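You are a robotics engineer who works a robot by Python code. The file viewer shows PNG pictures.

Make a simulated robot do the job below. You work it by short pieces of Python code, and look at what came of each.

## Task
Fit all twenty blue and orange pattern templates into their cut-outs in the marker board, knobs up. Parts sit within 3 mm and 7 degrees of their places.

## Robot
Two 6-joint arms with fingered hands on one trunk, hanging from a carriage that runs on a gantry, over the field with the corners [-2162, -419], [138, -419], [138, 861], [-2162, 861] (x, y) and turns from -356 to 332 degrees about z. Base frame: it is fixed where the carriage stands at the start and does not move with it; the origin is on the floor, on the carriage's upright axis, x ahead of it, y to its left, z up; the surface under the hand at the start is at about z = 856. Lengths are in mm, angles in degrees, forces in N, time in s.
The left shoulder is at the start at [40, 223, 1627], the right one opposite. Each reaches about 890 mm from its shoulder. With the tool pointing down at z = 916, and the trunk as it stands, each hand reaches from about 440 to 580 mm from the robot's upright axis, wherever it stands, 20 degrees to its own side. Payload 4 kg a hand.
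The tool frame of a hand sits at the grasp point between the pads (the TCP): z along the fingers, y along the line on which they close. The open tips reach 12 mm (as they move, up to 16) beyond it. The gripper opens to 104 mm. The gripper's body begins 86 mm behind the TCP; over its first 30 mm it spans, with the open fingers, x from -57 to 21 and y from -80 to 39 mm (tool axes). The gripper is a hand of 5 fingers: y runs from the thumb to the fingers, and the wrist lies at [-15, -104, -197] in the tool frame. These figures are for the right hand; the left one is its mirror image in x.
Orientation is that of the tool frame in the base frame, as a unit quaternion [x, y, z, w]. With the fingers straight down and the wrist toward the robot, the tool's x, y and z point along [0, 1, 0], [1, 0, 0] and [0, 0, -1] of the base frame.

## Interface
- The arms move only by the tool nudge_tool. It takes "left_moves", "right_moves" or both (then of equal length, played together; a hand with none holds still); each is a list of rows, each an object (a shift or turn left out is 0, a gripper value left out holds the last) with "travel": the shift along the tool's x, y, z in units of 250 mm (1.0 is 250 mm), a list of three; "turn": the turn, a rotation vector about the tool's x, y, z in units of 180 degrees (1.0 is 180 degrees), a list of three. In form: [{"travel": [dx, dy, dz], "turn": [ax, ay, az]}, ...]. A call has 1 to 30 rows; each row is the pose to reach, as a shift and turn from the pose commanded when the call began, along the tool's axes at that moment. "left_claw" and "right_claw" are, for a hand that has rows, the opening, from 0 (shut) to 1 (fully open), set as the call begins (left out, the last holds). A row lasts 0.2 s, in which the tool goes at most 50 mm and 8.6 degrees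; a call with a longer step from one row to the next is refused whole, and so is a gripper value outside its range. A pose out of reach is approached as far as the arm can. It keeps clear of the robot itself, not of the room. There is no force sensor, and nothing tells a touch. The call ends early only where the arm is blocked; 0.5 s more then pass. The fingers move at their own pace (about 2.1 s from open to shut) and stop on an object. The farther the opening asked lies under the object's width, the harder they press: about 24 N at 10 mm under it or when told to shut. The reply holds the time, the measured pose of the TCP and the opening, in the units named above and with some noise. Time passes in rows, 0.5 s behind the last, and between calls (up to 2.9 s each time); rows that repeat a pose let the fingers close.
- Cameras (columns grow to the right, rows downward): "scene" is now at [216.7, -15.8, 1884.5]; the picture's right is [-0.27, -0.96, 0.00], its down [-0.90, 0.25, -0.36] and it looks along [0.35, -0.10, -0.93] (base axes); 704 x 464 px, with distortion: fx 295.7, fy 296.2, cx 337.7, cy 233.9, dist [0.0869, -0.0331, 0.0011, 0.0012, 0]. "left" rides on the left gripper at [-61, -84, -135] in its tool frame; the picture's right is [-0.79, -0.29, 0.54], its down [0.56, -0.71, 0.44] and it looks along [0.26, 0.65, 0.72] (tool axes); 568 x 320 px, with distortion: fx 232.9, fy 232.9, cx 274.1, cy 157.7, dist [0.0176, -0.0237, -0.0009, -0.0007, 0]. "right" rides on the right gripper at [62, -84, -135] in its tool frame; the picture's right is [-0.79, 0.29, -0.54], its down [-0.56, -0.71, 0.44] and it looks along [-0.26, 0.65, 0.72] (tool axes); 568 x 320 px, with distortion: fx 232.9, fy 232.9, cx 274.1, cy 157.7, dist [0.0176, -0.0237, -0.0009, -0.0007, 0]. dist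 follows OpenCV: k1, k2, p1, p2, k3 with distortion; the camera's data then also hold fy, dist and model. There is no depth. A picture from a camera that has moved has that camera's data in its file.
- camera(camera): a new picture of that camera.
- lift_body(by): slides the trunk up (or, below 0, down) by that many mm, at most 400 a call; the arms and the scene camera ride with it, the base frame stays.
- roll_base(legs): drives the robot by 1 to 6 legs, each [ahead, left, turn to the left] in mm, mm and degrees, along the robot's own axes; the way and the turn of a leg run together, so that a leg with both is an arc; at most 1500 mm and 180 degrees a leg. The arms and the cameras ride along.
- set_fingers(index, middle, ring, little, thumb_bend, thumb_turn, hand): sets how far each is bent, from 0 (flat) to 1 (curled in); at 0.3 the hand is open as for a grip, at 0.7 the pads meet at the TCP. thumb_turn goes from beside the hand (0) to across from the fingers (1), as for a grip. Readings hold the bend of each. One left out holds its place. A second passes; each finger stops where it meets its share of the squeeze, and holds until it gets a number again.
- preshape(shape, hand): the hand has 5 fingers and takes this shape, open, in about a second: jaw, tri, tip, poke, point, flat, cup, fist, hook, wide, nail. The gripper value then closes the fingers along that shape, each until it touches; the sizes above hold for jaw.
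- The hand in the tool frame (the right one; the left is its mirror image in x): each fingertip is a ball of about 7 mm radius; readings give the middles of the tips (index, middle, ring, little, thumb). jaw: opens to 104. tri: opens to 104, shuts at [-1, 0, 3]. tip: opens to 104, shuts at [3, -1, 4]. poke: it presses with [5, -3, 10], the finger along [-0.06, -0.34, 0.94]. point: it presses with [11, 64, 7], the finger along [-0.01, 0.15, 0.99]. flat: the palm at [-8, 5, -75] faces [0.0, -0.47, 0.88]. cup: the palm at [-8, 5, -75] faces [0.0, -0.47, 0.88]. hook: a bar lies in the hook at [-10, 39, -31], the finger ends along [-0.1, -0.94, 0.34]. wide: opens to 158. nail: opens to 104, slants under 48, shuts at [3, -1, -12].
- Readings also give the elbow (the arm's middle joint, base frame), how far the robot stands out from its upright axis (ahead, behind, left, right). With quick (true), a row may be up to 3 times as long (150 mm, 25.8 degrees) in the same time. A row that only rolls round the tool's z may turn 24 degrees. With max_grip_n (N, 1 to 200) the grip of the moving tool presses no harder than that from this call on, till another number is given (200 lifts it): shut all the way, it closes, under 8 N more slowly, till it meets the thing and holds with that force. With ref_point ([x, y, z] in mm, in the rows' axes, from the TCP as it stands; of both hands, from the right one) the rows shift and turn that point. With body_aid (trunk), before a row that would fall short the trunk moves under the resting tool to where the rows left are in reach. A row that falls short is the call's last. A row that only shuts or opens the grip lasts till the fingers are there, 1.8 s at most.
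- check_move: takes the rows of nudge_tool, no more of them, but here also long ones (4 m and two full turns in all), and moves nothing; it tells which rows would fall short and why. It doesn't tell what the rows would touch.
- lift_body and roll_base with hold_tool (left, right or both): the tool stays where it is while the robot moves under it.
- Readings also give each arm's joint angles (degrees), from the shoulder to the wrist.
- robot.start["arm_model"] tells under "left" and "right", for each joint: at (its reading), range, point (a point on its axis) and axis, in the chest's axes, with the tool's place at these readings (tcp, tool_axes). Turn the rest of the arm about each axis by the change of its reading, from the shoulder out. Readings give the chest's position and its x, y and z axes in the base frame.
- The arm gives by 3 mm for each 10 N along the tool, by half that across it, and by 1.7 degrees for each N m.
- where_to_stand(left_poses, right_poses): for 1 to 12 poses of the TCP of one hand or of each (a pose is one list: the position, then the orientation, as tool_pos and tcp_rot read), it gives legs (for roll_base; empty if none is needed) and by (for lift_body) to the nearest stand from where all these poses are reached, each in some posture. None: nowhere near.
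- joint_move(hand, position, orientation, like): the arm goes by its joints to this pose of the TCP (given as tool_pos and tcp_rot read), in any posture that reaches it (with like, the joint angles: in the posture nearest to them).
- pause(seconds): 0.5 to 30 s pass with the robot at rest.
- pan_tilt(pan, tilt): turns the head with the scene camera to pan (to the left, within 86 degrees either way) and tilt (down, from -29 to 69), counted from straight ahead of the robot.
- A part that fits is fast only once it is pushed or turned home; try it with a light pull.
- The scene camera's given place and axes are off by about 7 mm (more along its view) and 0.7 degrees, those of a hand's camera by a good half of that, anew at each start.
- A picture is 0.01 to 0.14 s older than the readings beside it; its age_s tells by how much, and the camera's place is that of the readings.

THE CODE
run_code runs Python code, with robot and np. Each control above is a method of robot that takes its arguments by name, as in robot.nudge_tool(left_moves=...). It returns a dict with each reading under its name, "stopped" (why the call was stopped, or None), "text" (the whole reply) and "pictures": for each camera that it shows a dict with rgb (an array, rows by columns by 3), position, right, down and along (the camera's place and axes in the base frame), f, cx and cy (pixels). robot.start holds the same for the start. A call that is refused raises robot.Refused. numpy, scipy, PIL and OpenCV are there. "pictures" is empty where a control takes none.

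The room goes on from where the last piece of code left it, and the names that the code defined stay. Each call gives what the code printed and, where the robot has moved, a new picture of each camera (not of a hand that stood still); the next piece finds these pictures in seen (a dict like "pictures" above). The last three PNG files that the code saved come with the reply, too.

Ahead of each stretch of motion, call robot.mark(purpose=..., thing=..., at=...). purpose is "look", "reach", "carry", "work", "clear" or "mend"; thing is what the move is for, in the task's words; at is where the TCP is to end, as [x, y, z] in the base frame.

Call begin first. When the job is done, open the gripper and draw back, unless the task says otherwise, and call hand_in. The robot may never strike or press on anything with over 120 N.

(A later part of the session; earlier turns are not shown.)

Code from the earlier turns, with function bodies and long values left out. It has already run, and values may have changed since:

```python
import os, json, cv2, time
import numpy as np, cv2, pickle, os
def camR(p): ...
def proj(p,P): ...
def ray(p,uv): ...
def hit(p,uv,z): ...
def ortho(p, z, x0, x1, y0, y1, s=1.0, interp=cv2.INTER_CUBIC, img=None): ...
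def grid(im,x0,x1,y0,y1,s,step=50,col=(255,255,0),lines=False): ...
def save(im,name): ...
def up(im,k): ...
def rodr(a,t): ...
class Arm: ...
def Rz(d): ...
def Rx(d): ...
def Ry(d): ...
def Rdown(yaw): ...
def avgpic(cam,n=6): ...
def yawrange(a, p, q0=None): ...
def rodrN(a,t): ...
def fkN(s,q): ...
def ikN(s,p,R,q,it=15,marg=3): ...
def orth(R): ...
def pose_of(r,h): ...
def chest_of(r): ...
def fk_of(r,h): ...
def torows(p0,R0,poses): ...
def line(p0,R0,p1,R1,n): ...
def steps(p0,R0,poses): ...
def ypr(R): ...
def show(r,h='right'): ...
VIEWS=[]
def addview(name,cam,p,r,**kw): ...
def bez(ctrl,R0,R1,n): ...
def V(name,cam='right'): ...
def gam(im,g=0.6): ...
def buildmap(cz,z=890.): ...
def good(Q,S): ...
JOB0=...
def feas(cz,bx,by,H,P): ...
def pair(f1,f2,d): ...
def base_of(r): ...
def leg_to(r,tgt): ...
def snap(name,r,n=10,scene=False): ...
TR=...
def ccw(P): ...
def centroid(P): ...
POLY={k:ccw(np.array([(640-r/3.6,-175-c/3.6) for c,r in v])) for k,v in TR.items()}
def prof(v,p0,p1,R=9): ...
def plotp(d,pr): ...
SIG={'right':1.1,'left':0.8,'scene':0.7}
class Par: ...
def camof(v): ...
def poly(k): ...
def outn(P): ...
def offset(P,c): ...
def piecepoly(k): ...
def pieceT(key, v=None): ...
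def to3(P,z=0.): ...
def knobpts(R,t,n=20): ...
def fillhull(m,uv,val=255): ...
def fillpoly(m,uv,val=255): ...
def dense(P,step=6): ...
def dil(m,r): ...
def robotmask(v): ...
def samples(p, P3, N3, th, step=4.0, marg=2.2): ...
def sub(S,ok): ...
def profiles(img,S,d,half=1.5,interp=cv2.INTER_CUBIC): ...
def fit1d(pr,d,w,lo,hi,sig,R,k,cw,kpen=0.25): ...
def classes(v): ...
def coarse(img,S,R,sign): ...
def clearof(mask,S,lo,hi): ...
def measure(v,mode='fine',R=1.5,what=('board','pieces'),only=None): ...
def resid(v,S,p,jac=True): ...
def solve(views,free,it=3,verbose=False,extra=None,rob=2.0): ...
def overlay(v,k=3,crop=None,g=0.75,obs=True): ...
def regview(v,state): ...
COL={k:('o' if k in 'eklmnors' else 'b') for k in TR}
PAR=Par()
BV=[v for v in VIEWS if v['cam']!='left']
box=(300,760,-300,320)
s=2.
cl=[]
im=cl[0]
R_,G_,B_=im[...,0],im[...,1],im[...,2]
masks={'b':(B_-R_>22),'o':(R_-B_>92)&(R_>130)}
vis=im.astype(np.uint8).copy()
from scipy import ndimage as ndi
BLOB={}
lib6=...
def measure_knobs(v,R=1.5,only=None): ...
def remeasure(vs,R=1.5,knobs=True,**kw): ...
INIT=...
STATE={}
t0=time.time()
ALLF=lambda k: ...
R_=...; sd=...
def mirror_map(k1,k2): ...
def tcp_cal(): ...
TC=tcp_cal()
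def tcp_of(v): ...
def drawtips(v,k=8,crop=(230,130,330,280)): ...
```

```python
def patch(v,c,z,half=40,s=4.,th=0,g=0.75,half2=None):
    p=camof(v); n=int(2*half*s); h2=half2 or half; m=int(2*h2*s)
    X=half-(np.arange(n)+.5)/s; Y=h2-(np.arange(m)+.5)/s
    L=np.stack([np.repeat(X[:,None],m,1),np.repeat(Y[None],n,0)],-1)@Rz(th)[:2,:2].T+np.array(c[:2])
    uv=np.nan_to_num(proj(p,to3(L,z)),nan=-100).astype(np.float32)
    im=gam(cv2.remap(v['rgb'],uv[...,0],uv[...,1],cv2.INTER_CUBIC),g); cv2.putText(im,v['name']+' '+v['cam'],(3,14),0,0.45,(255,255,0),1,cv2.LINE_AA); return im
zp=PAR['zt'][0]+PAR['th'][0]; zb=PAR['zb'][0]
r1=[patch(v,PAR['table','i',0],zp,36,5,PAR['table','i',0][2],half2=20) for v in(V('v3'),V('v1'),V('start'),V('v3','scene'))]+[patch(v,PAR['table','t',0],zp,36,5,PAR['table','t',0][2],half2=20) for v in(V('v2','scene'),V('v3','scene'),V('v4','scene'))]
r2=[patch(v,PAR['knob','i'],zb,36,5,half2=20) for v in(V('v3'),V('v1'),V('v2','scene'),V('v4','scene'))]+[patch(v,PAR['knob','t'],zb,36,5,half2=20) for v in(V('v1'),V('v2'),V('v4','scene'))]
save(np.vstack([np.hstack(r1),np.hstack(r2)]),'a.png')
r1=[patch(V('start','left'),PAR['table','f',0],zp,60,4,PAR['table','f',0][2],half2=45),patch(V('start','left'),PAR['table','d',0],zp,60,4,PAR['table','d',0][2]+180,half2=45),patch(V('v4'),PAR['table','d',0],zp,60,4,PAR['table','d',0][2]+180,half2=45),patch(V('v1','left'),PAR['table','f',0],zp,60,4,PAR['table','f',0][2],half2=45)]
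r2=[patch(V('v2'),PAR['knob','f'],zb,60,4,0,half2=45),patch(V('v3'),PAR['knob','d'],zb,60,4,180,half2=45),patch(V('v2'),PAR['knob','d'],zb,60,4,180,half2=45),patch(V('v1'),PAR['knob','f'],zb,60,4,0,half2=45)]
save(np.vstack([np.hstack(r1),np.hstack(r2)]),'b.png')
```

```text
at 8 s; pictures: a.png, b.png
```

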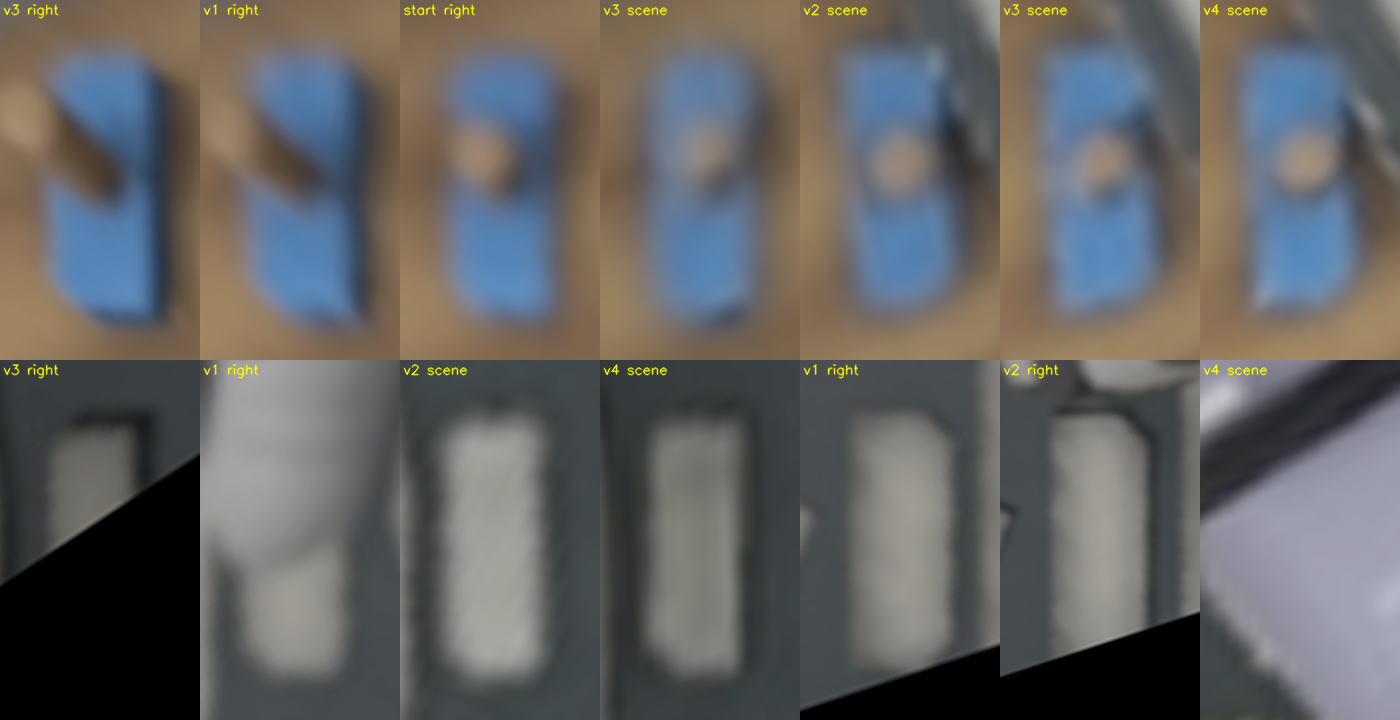

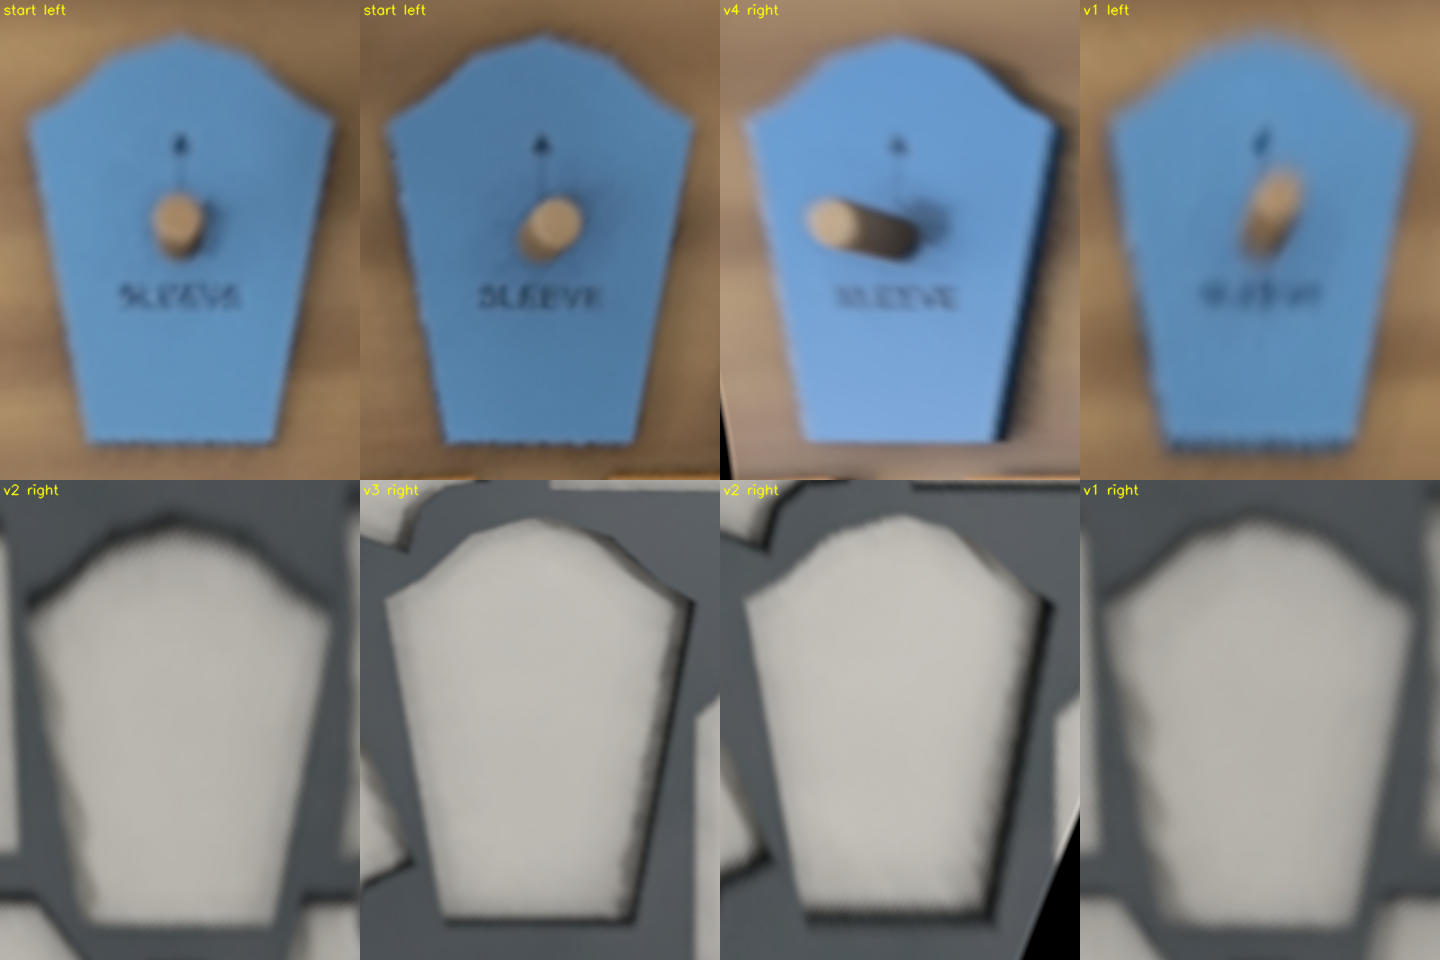

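```python
def setpoly(k,P):
    P=ccw(np.array(P,float)); PAR.add(('poly',k),P,4); POLY[k]=P; PAR.add(('knob',k),centroid(P),3)
sl=np.array([(-51.1,-23.7),(29.8,-38.7),(35.4,-29),(46.2,-17.5),(51.5,0),(46.2,17.5),(35.4,29),(29.8,38.7),(-51.1,23.7)])
cd,cf=centroid(poly('d')),centroid(poly('f')); setpoly('f',sl-centroid(sl)+cf); setpoly('d',-(sl-centroid(sl))+cd)
cu=np.array([(-26.5,10.3),(-26.5,-4.5),(-21,-10.3),(21,-10.3),(26.5,-4.5),(26.5,10.3)])
ct,ci=centroid(poly('t')),centroid(poly('i')); print(ct,ci)
setpoly('t',cu+ct+[-0.5,0.3]); setpoly('i',-cu+ci+[0,0.3])
P=poly('a').copy(); P[np.argsort(-P[:,1])[:2],1]+=2.5; setpoly('a',P)
for k in POLY:
    PAR.prior['poly',k]=(PAR['poly',k].copy(),np.full(PAR['poly',k].shape,3.))
def tie_map(k1,k2,mirror=True):
    A_=poly(k1); B_=poly(k2); best=None; n=len(A_)
    for s in range(n):
        idx=(s-np.arange(n))%n if mirror else (s+np.arange(n))%n
        for M in((np.diag([1,-1.]),np.diag([-1,1.])) if mirror else (np.eye(2),-np.eye(2))):
            d=(A_-A_.mean(0))@M-(B_[idx]-B_.mean(0)); e=np.sqrt((d**2).sum(1).mean())
            if best is None or e<best[0]: best=(e,idx,M)
    return (k1,k2,best[1],best[2])
TIES=[tie_map(a_,b_) for a_,b_ in [('c','q'),('d','f'),('e','s'),('l','n'),('m','r'),('i','t')]+[(k,k) for k in 'abghjpfto']]
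TIES.append(('o','o',(np.arange(4)+2)%4,-np.eye(2)))
TIPOBS=[(0,(270.8,175.9),0.8),(1,(287.9,188.4),0.8),(4,(257.4,234.1),2.0)]
def extra(ts=0.2):
    out=[]
    for k1,k2,idx,M in TIES:
        A_,B_=poly(k1),poly(k2); n=len(A_); Bc=B_[idx]-B_.mean(0)
        N=np.stack([np.tile([1,0.],n),np.tile([0,1.],n),np.stack([-Bc[:,1],Bc[:,0]],1).ravel()],1); Pj=np.eye(2*n)-N@np.linalg.pinv(N)
        r=Pj@(A_@M-B_[idx]).ravel()/ts; JA=Pj@np.kron(np.eye(n),M)/ts; JB=-Pj@np.kron(np.eye(n)[idx],np.eye(2))/ts
        out.append((r,{('poly',k1):JA+JB} if k1==k2 else {('poly',k1):JA,('poly',k2):JB}))
    for k in TR:
        P=poly(k); c=centroid(P); J=np.stack([(centroid(P+1e-3*e.reshape(-1,2))-c)/1e-3 for e in np.eye(P.size)],1)
        out.append(((PAR['knob',k]-c)/0.3,{('knob',k):np.eye(2)/0.3,('poly',k):-J/0.3}))
    v=V('v4'); p=camof(v); t,R=tcp_of(v); C=camR(p)
    for i,u,s in TIPOBS:
        X=t+R@np.array(v['read']['right_fingertips'][i]); uv=proj(p,X); g=np.stack([(proj(p,X+0.01*e)-uv)/0.01 for e in np.eye(3)],1); gq=g@C; q=(X-p['position'])@C
        out.append(((uv-u)/s,{('cam','right'):np.hstack([np.cross(gq,q),-gq])/s}))
    return out
for R_ in(3,3,2,1.5):
    remeasure(VIEWS,R_); sd=solve(VIEWS,ALLF,2,True,extra)
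def report():
    for k in PAR.v:
        if isinstance(k,str) or k[0] in('cam','bias'): print(k,PAR[k].round(4),sd.get(k,np.zeros(1)).round(4))
report()
print({k:round(float(sd['poly',k].max()),2) for k in TR})
print([(t[0],t[1],round(float(np.abs(r[0]).max()*0.2),2)) for t,r in zip(TIES,extra())])
# thickness scan
def scan(kind,par,vals):
    res=[]; old=PAR[par].copy()
    for x in vals:
        tot=0;n=0
        for v in(V('v2'),V('v3'),V('v4')):
            img=v['rgb'].astype(np.float32); d=np.arange(-6,12,0.5)
            for S in v['obs']:
                if S['kind']!=kind or S['k']=='BOARD': continue
                S=sub(S,(S['w']>1.8)&((S['N3'][:,1]>-0.3) if kind=='pocket' else True))
                if not len(S['w']): continue
                w=S['w']*x/old[0]; o,se,ok,co,rms=fit1d(profiles(img,S,d),d,w,np.full(len(w),-3.),S['w']+3.5,1.1,1.5,0.3,np.ones(3),kpen=0.001); tot+=(rms**2).sum(); n+=len(w)
        res.append((x,round(tot/n,2)))
    print(kind,n,res)
scan('pocket','depth',[2,2.5,3,3.5,4,4.5,5]); scan('piece','th',[2,2.5,3,3.5,4,4.5,5])
save(overlay(V('v3'),3,(0,0,380,320)),'a.png'); save(overlay(V('v1'),4,(0,20,300,320)),'b.png')
```

```text
[ 377.34398528 -509.04744229] [ 572.92139534 -545.51039223]
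n 4361 mad px 0.106
n 4334 mad px 0.105
n 4456 mad px 0.106
n 4473 mad px 0.106
('cam', 'right') [ 3.6000e-03  4.5000e-03  3.7000e-03  5.9480e-01  1.2526e+00 -5.0206e+00] [5.000e-04 6.000e-04 5.000e-04 3.792e-01 3.420e-01 5.688e-01]
('bias', 'right', 'pocket') [0.1459] [0.0278]
('bias', 'right', 'piece') [0.2182] [0.029]
('bias', 'right', 'knob') [0.0144] [0.0724]
('cam', 'left') [-1.6000e-03  7.2000e-03  1.3900e-02  1.3301e+00 -2.0657e+00 -1.9625e+00] [0.0009 0.0011 0.0007 0.5962 0.4996 0.6706]
('bias', 'left', 'pocket') [0.] [0.1]
('bias', 'left', 'piece') [0.2129] [0.0277]
('bias', 'left', 'knob') [-0.0714] [0.0687]
('cam', 'scene') [-3.6000e-03  5.1000e-03 -5.8000e-03  8.2546e+00  6.4820e-01 -4.9073e+00] [1.2000e-03 8.0000e-04 6.0000e-04 9.9400e-01 1.2102e+00 9.4940e-01]
('bias', 'scene', 'pocket') [0.0414] [0.0219]
('bias', 'scene', 'piece') [0.0281] [0.0155]
('bias', 'scene', 'knob') [0.] [0.1]
zt [854.0237] [0.7167]
th [3.] [0.]
zb [862.0972] [0.7157]
depth [3.] [0.]
clear [0.8251] [0.0503]
kr [5.479] [0.0716]
kh [14.6181] [0.113]
zs [863.] [5.]
{'a': 0.36, 'b': 0.45, 'c': 0.87, 'd': 0.64, 'e': 0.8, 'f': 0.64, 'g': 0.98, 'h': 0.84, 'i': 1.35, 'j': 0.84, 'k': 2.24, 'l': 2.13, 'm': 0.83, 'n': 2.13, 'o': 0.7, 'p': 0.45, 'q': 0.85, 'r': 0.84, 's': 0.78, 't': 1.29}
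[('c', 'q', 0.11), ('d', 'f', 0.21), ('e', 's', 0.14), ('l', 'n', 0.13), ('m', 'r', 0.11), ('i', 't', 0.06), ('a', 'a', 0.05), ('b', 'b', 0.05), ('g', 'g', 0.02), ('h', 'h', 0.07), ('j', 'j', 0.04), ('p', 'p', 0.04), ('f', 'f', 0.06), ('t', 't', 0.02), ('o', 'o', 0.01), ('o', 'o', 0.01)]
pocket 134 [(2, np.float64(13.75)), (2.5, np.float64(12.66)), (3, np.float64(11.64)), (3.5, np.float64(11.08)), (4, np.float64(11.08)), (4.5, np.float64(11.8)), (5, np.float64(13.32))]
piece 77 [(2, np.float64(12.57)), (2.5, np.float64(10.44)), (3, np.float64(8.27)), (3.5, np.float64(6.19)), (4, np.float64(4.59)), (4.5, np.float64(4.5)), (5, np.float64(6.51))]
at 8 s; pictures: a.png, b.png
```

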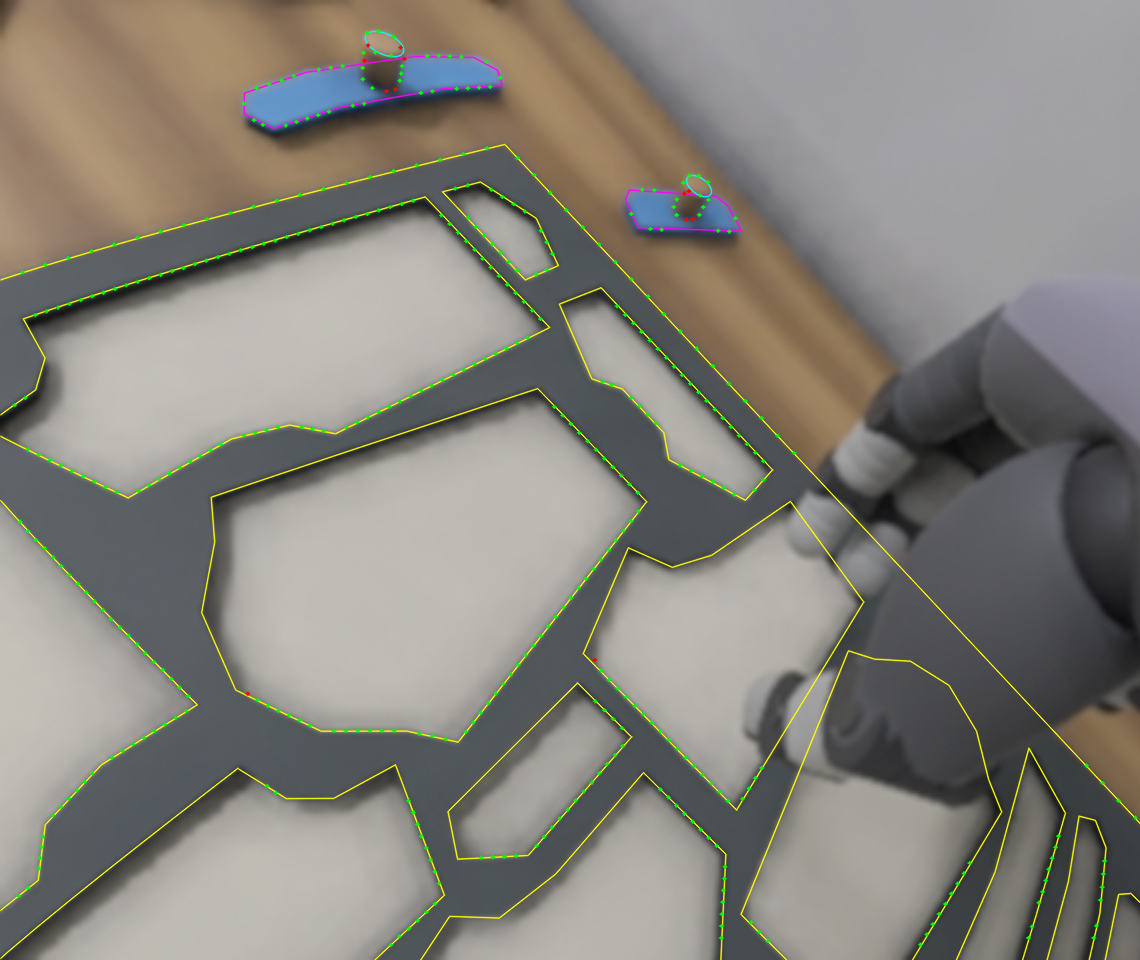

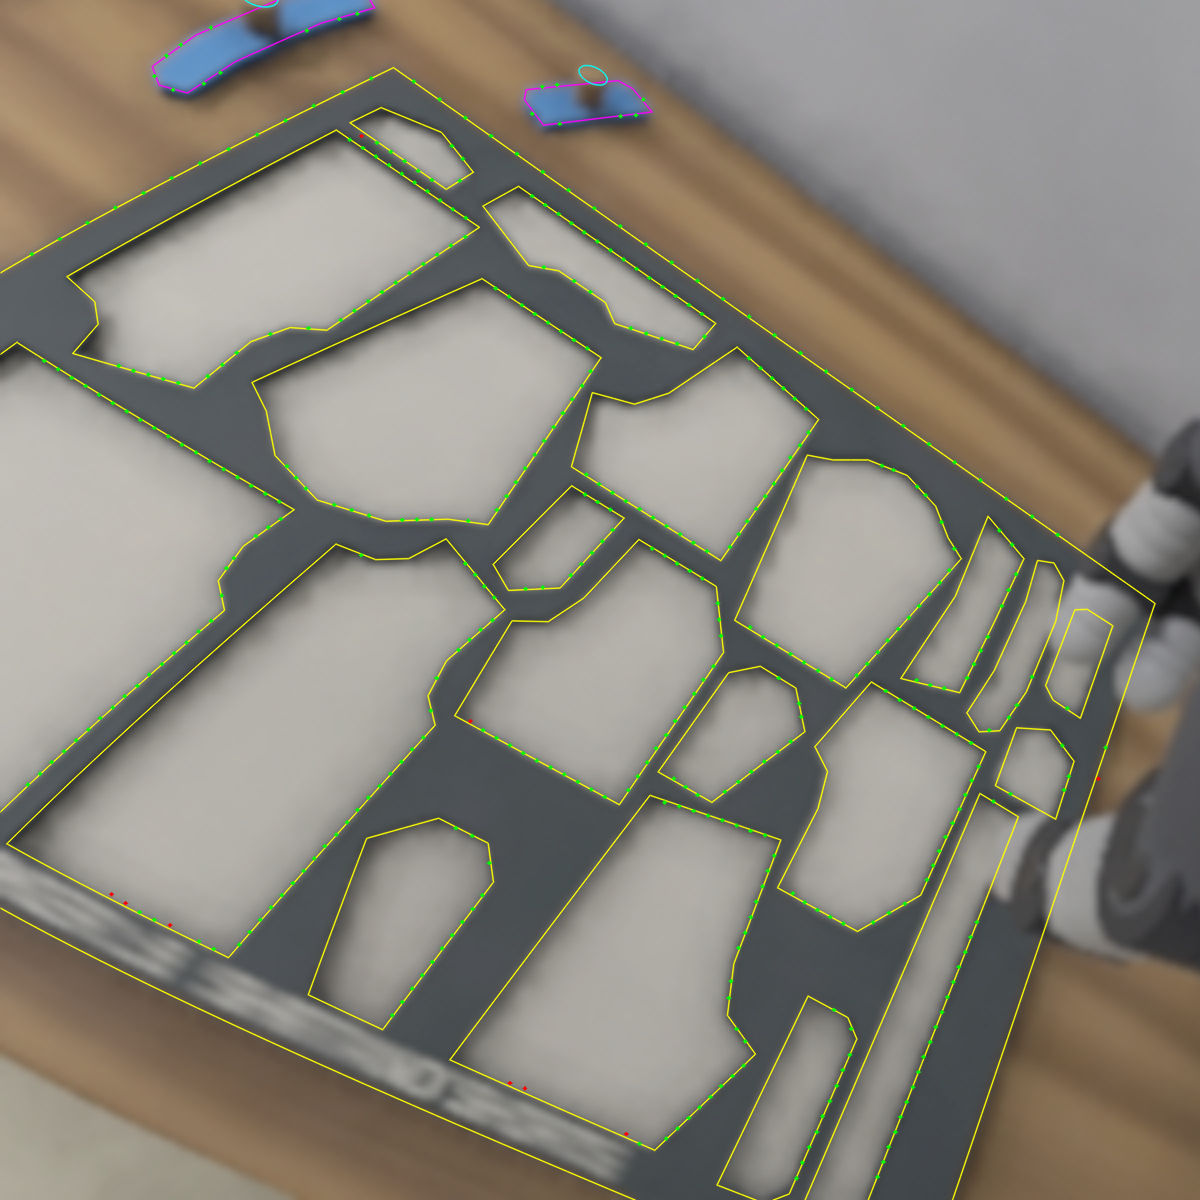

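```python
PAR.v['zt']+=PAR['th']-4; PAR.add('th',4,1); PAR.add('depth',3.75,1); PAR.add('zt',PAR['zt'],5)
for R_ in(1.5,):
    remeasure(VIEWS,R_); sd=solve(VIEWS,ALLF,2,True,extra)
report()
def wallview(v,X,y0,y1,z0,z1,s):
    p=camof(v); Z=z1-(np.arange(int((z1-z0)*s))+.5)/s; Y=y1-(np.arange(int((y1-y0)*s))+.5)/s
    P=np.stack([np.full((len(Z),len(Y)),float(X)),np.repeat(Y[None],len(Z),0),np.repeat(Z[:,None],len(Y),1)],-1)
    uv=np.nan_to_num(proj(p,P),nan=-100).astype(np.float32); return cv2.remap(v['rgb'],uv[...,0],uv[...,1],cv2.INTER_CUBIC)
vs=[V('v1','left'),V('v1','scene'),V('v2','scene'),V('v4','scene')]
rows=[]
for X in(730,745,760):
    row=[]
    for v in vs:
        im=wallview(v,X,250,390,1120,1260,2.4).copy()
        for j in range(0,336,48): cv2.line(im,(j,0),(j,8),(255,255,0),1); cv2.line(im,(0,j),(335,j),(255,255,0),1)
        row.append(im)
    rows.append(np.hstack(row))
save(np.vstack(rows),'a.png')
box=(280,800,-760,340)
save(grid(ortho(camof(V('v4','scene')),853,*box,1.3),*box,1.3,step=20),'b.png')
```

```text
n 4541 mad px 0.101
('cam', 'right') [ 4.0000e-03  3.7000e-03  4.2000e-03  7.4020e-01  1.1942e+00 -4.9653e+00] [5.000e-04 6.000e-04 5.000e-04 3.777e-01 3.408e-01 5.674e-01]
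('bias', 'right', 'pocket') [0.0435] [0.0251]
('bias', 'right', 'piece') [0.2342] [0.0287]
('bias', 'right', 'knob') [0.0149] [0.0722]
('cam', 'left') [-1.1000e-03  6.8000e-03  1.4200e-02  1.3368e+00 -2.0337e+00 -2.0144e+00] [0.0009 0.0011 0.0007 0.5933 0.4981 0.6689]
('bias', 'left', 'pocket') [0.] [0.1]
('bias', 'left', 'piece') [0.2131] [0.0275]
('bias', 'left', 'knob') [-0.0613] [0.0684]
('cam', 'scene') [-3.5000e-03  4.9000e-03 -5.2000e-03  8.4640e+00  7.2640e-01 -4.7723e+00] [1.2000e-03 8.0000e-04 6.0000e-04 9.8780e-01 1.2055e+00 9.4670e-01]
('bias', 'scene', 'pocket') [-0.005] [0.0218]
('bias', 'scene', 'piece') [0.0425] [0.0155]
('bias', 'scene', 'knob') [0.] [0.1]
zt [853.1198] [0.7153]
th [4.] [0.]
zb [862.2373] [0.7147]
depth [3.75] [0.]
clear [0.8443] [0.0479]
kr [5.4915] [0.0713]
kh [14.555] [0.1111]
zs [863.] [5.]
at 8 s; pictures: a.png, b.png
```

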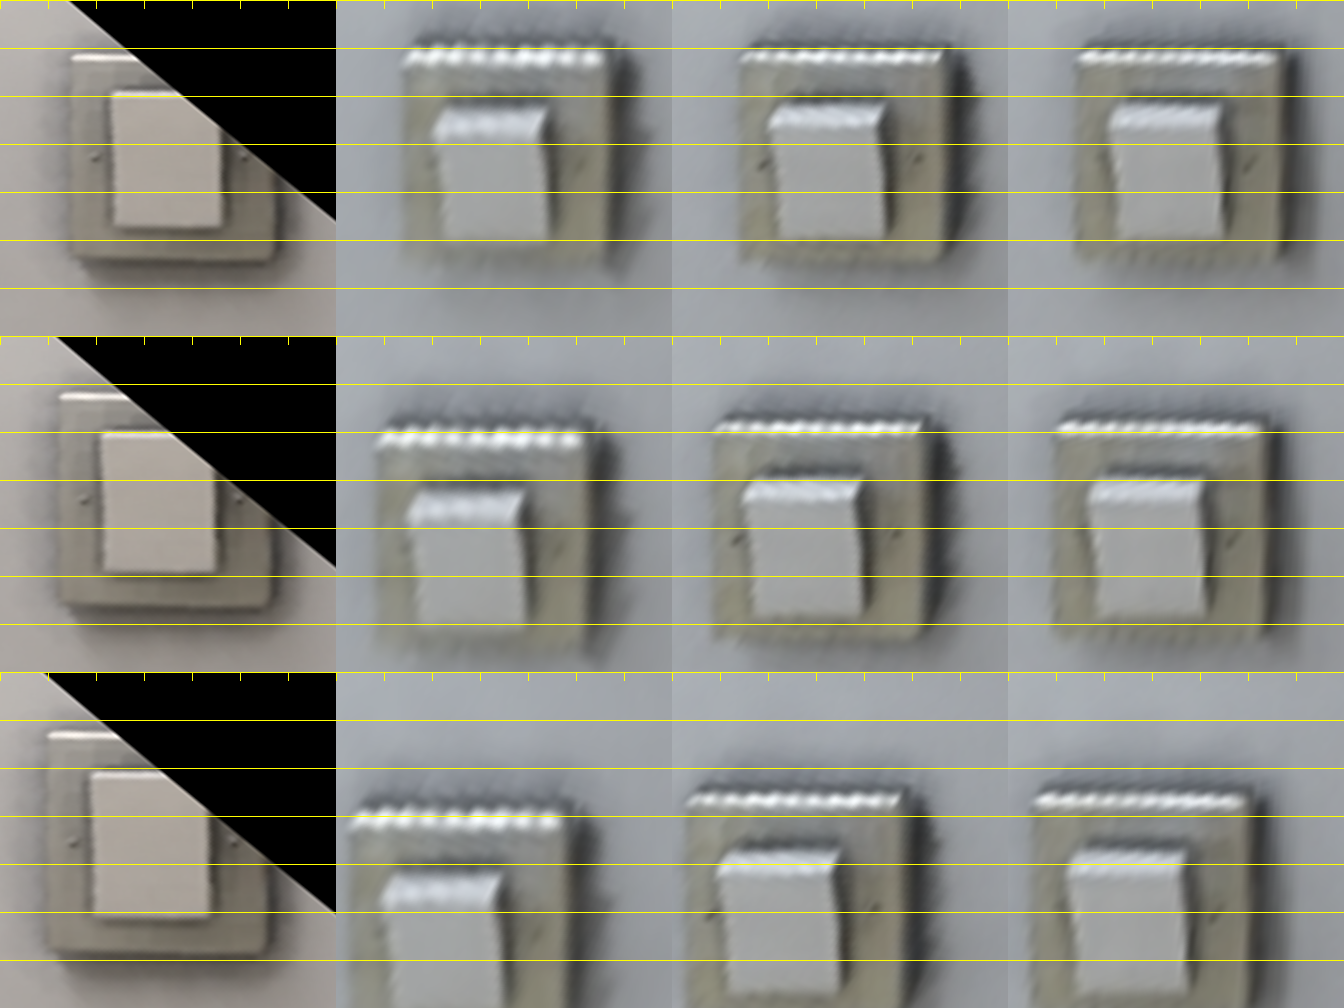

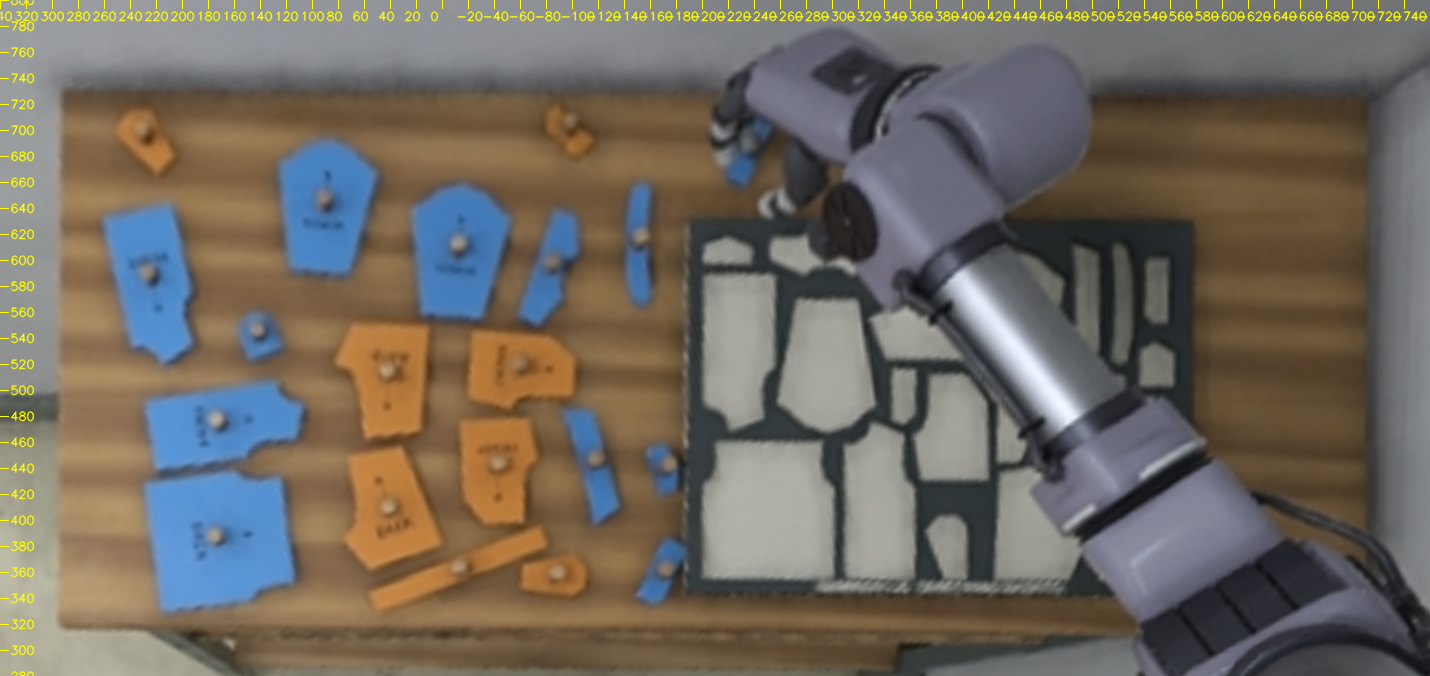

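```python
v=V('v4'); p=camof(v); t,R=tcp_of(v)
im=up(gam(v['rgb'],0.6),6).copy(); k=6
def tl(P): return tuple((((proj(p,t+R@np.array(P,float))+0.5)*k-0.5)*16).astype(int).tolist())
for y in range(0,71,10):
    cv2.line(im,tl((9,y,10)),tl((9,y,-45)),(255,255,0),1,cv2.LINE_AA,4); cv2.line(im,tl((9,y,-45)),tl((9,y,-100)),(255,255,0),1,cv2.LINE_AA,4); cv2.putText(im,str(y),tuple(x//16 for x in tl((9,y,14))),0,0.45,(255,255,0),1)
for z in range(0,-101,-20):
    cv2.line(im,tl((9,0,z)),tl((9,70,z)),(255,255,0),1,cv2.LINE_AA,4); cv2.putText(im,str(z),tuple(x//16 for x in tl((9,76,z))),0,0.45,(255,255,0),1)
for y in range(-10,-61,-10):
    cv2.line(im,tl((2,y,10)),tl((2,y,-80)),(0,255,255),1,cv2.LINE_AA,4); cv2.putText(im,str(y),tuple(x//16 for x in tl((2,y,18))),0,0.45,(0,255,255),1)
for z in range(0,-81,-20):
    cv2.line(im,tl((2,-10,z)),tl((2,-60,z)),(0,255,255),1,cv2.LINE_AA,4); cv2.putText(im,str(z),tuple(x//16 for x in tl((2,-63,z))),0,0.45,(0,255,255),1)
save(im[80*k:320*k,220*k:440*k],'a.png')
save(up(gam(V('v2','scene')['rgb'][190:300,440:570],0.7),9),'b.png')
save(up(gam(V('v2','scene')['rgb'][250:380,90:220],0.7),7),'c.png')
```

```text
at 8 s; pictures: a.png, b.png, c.png
```

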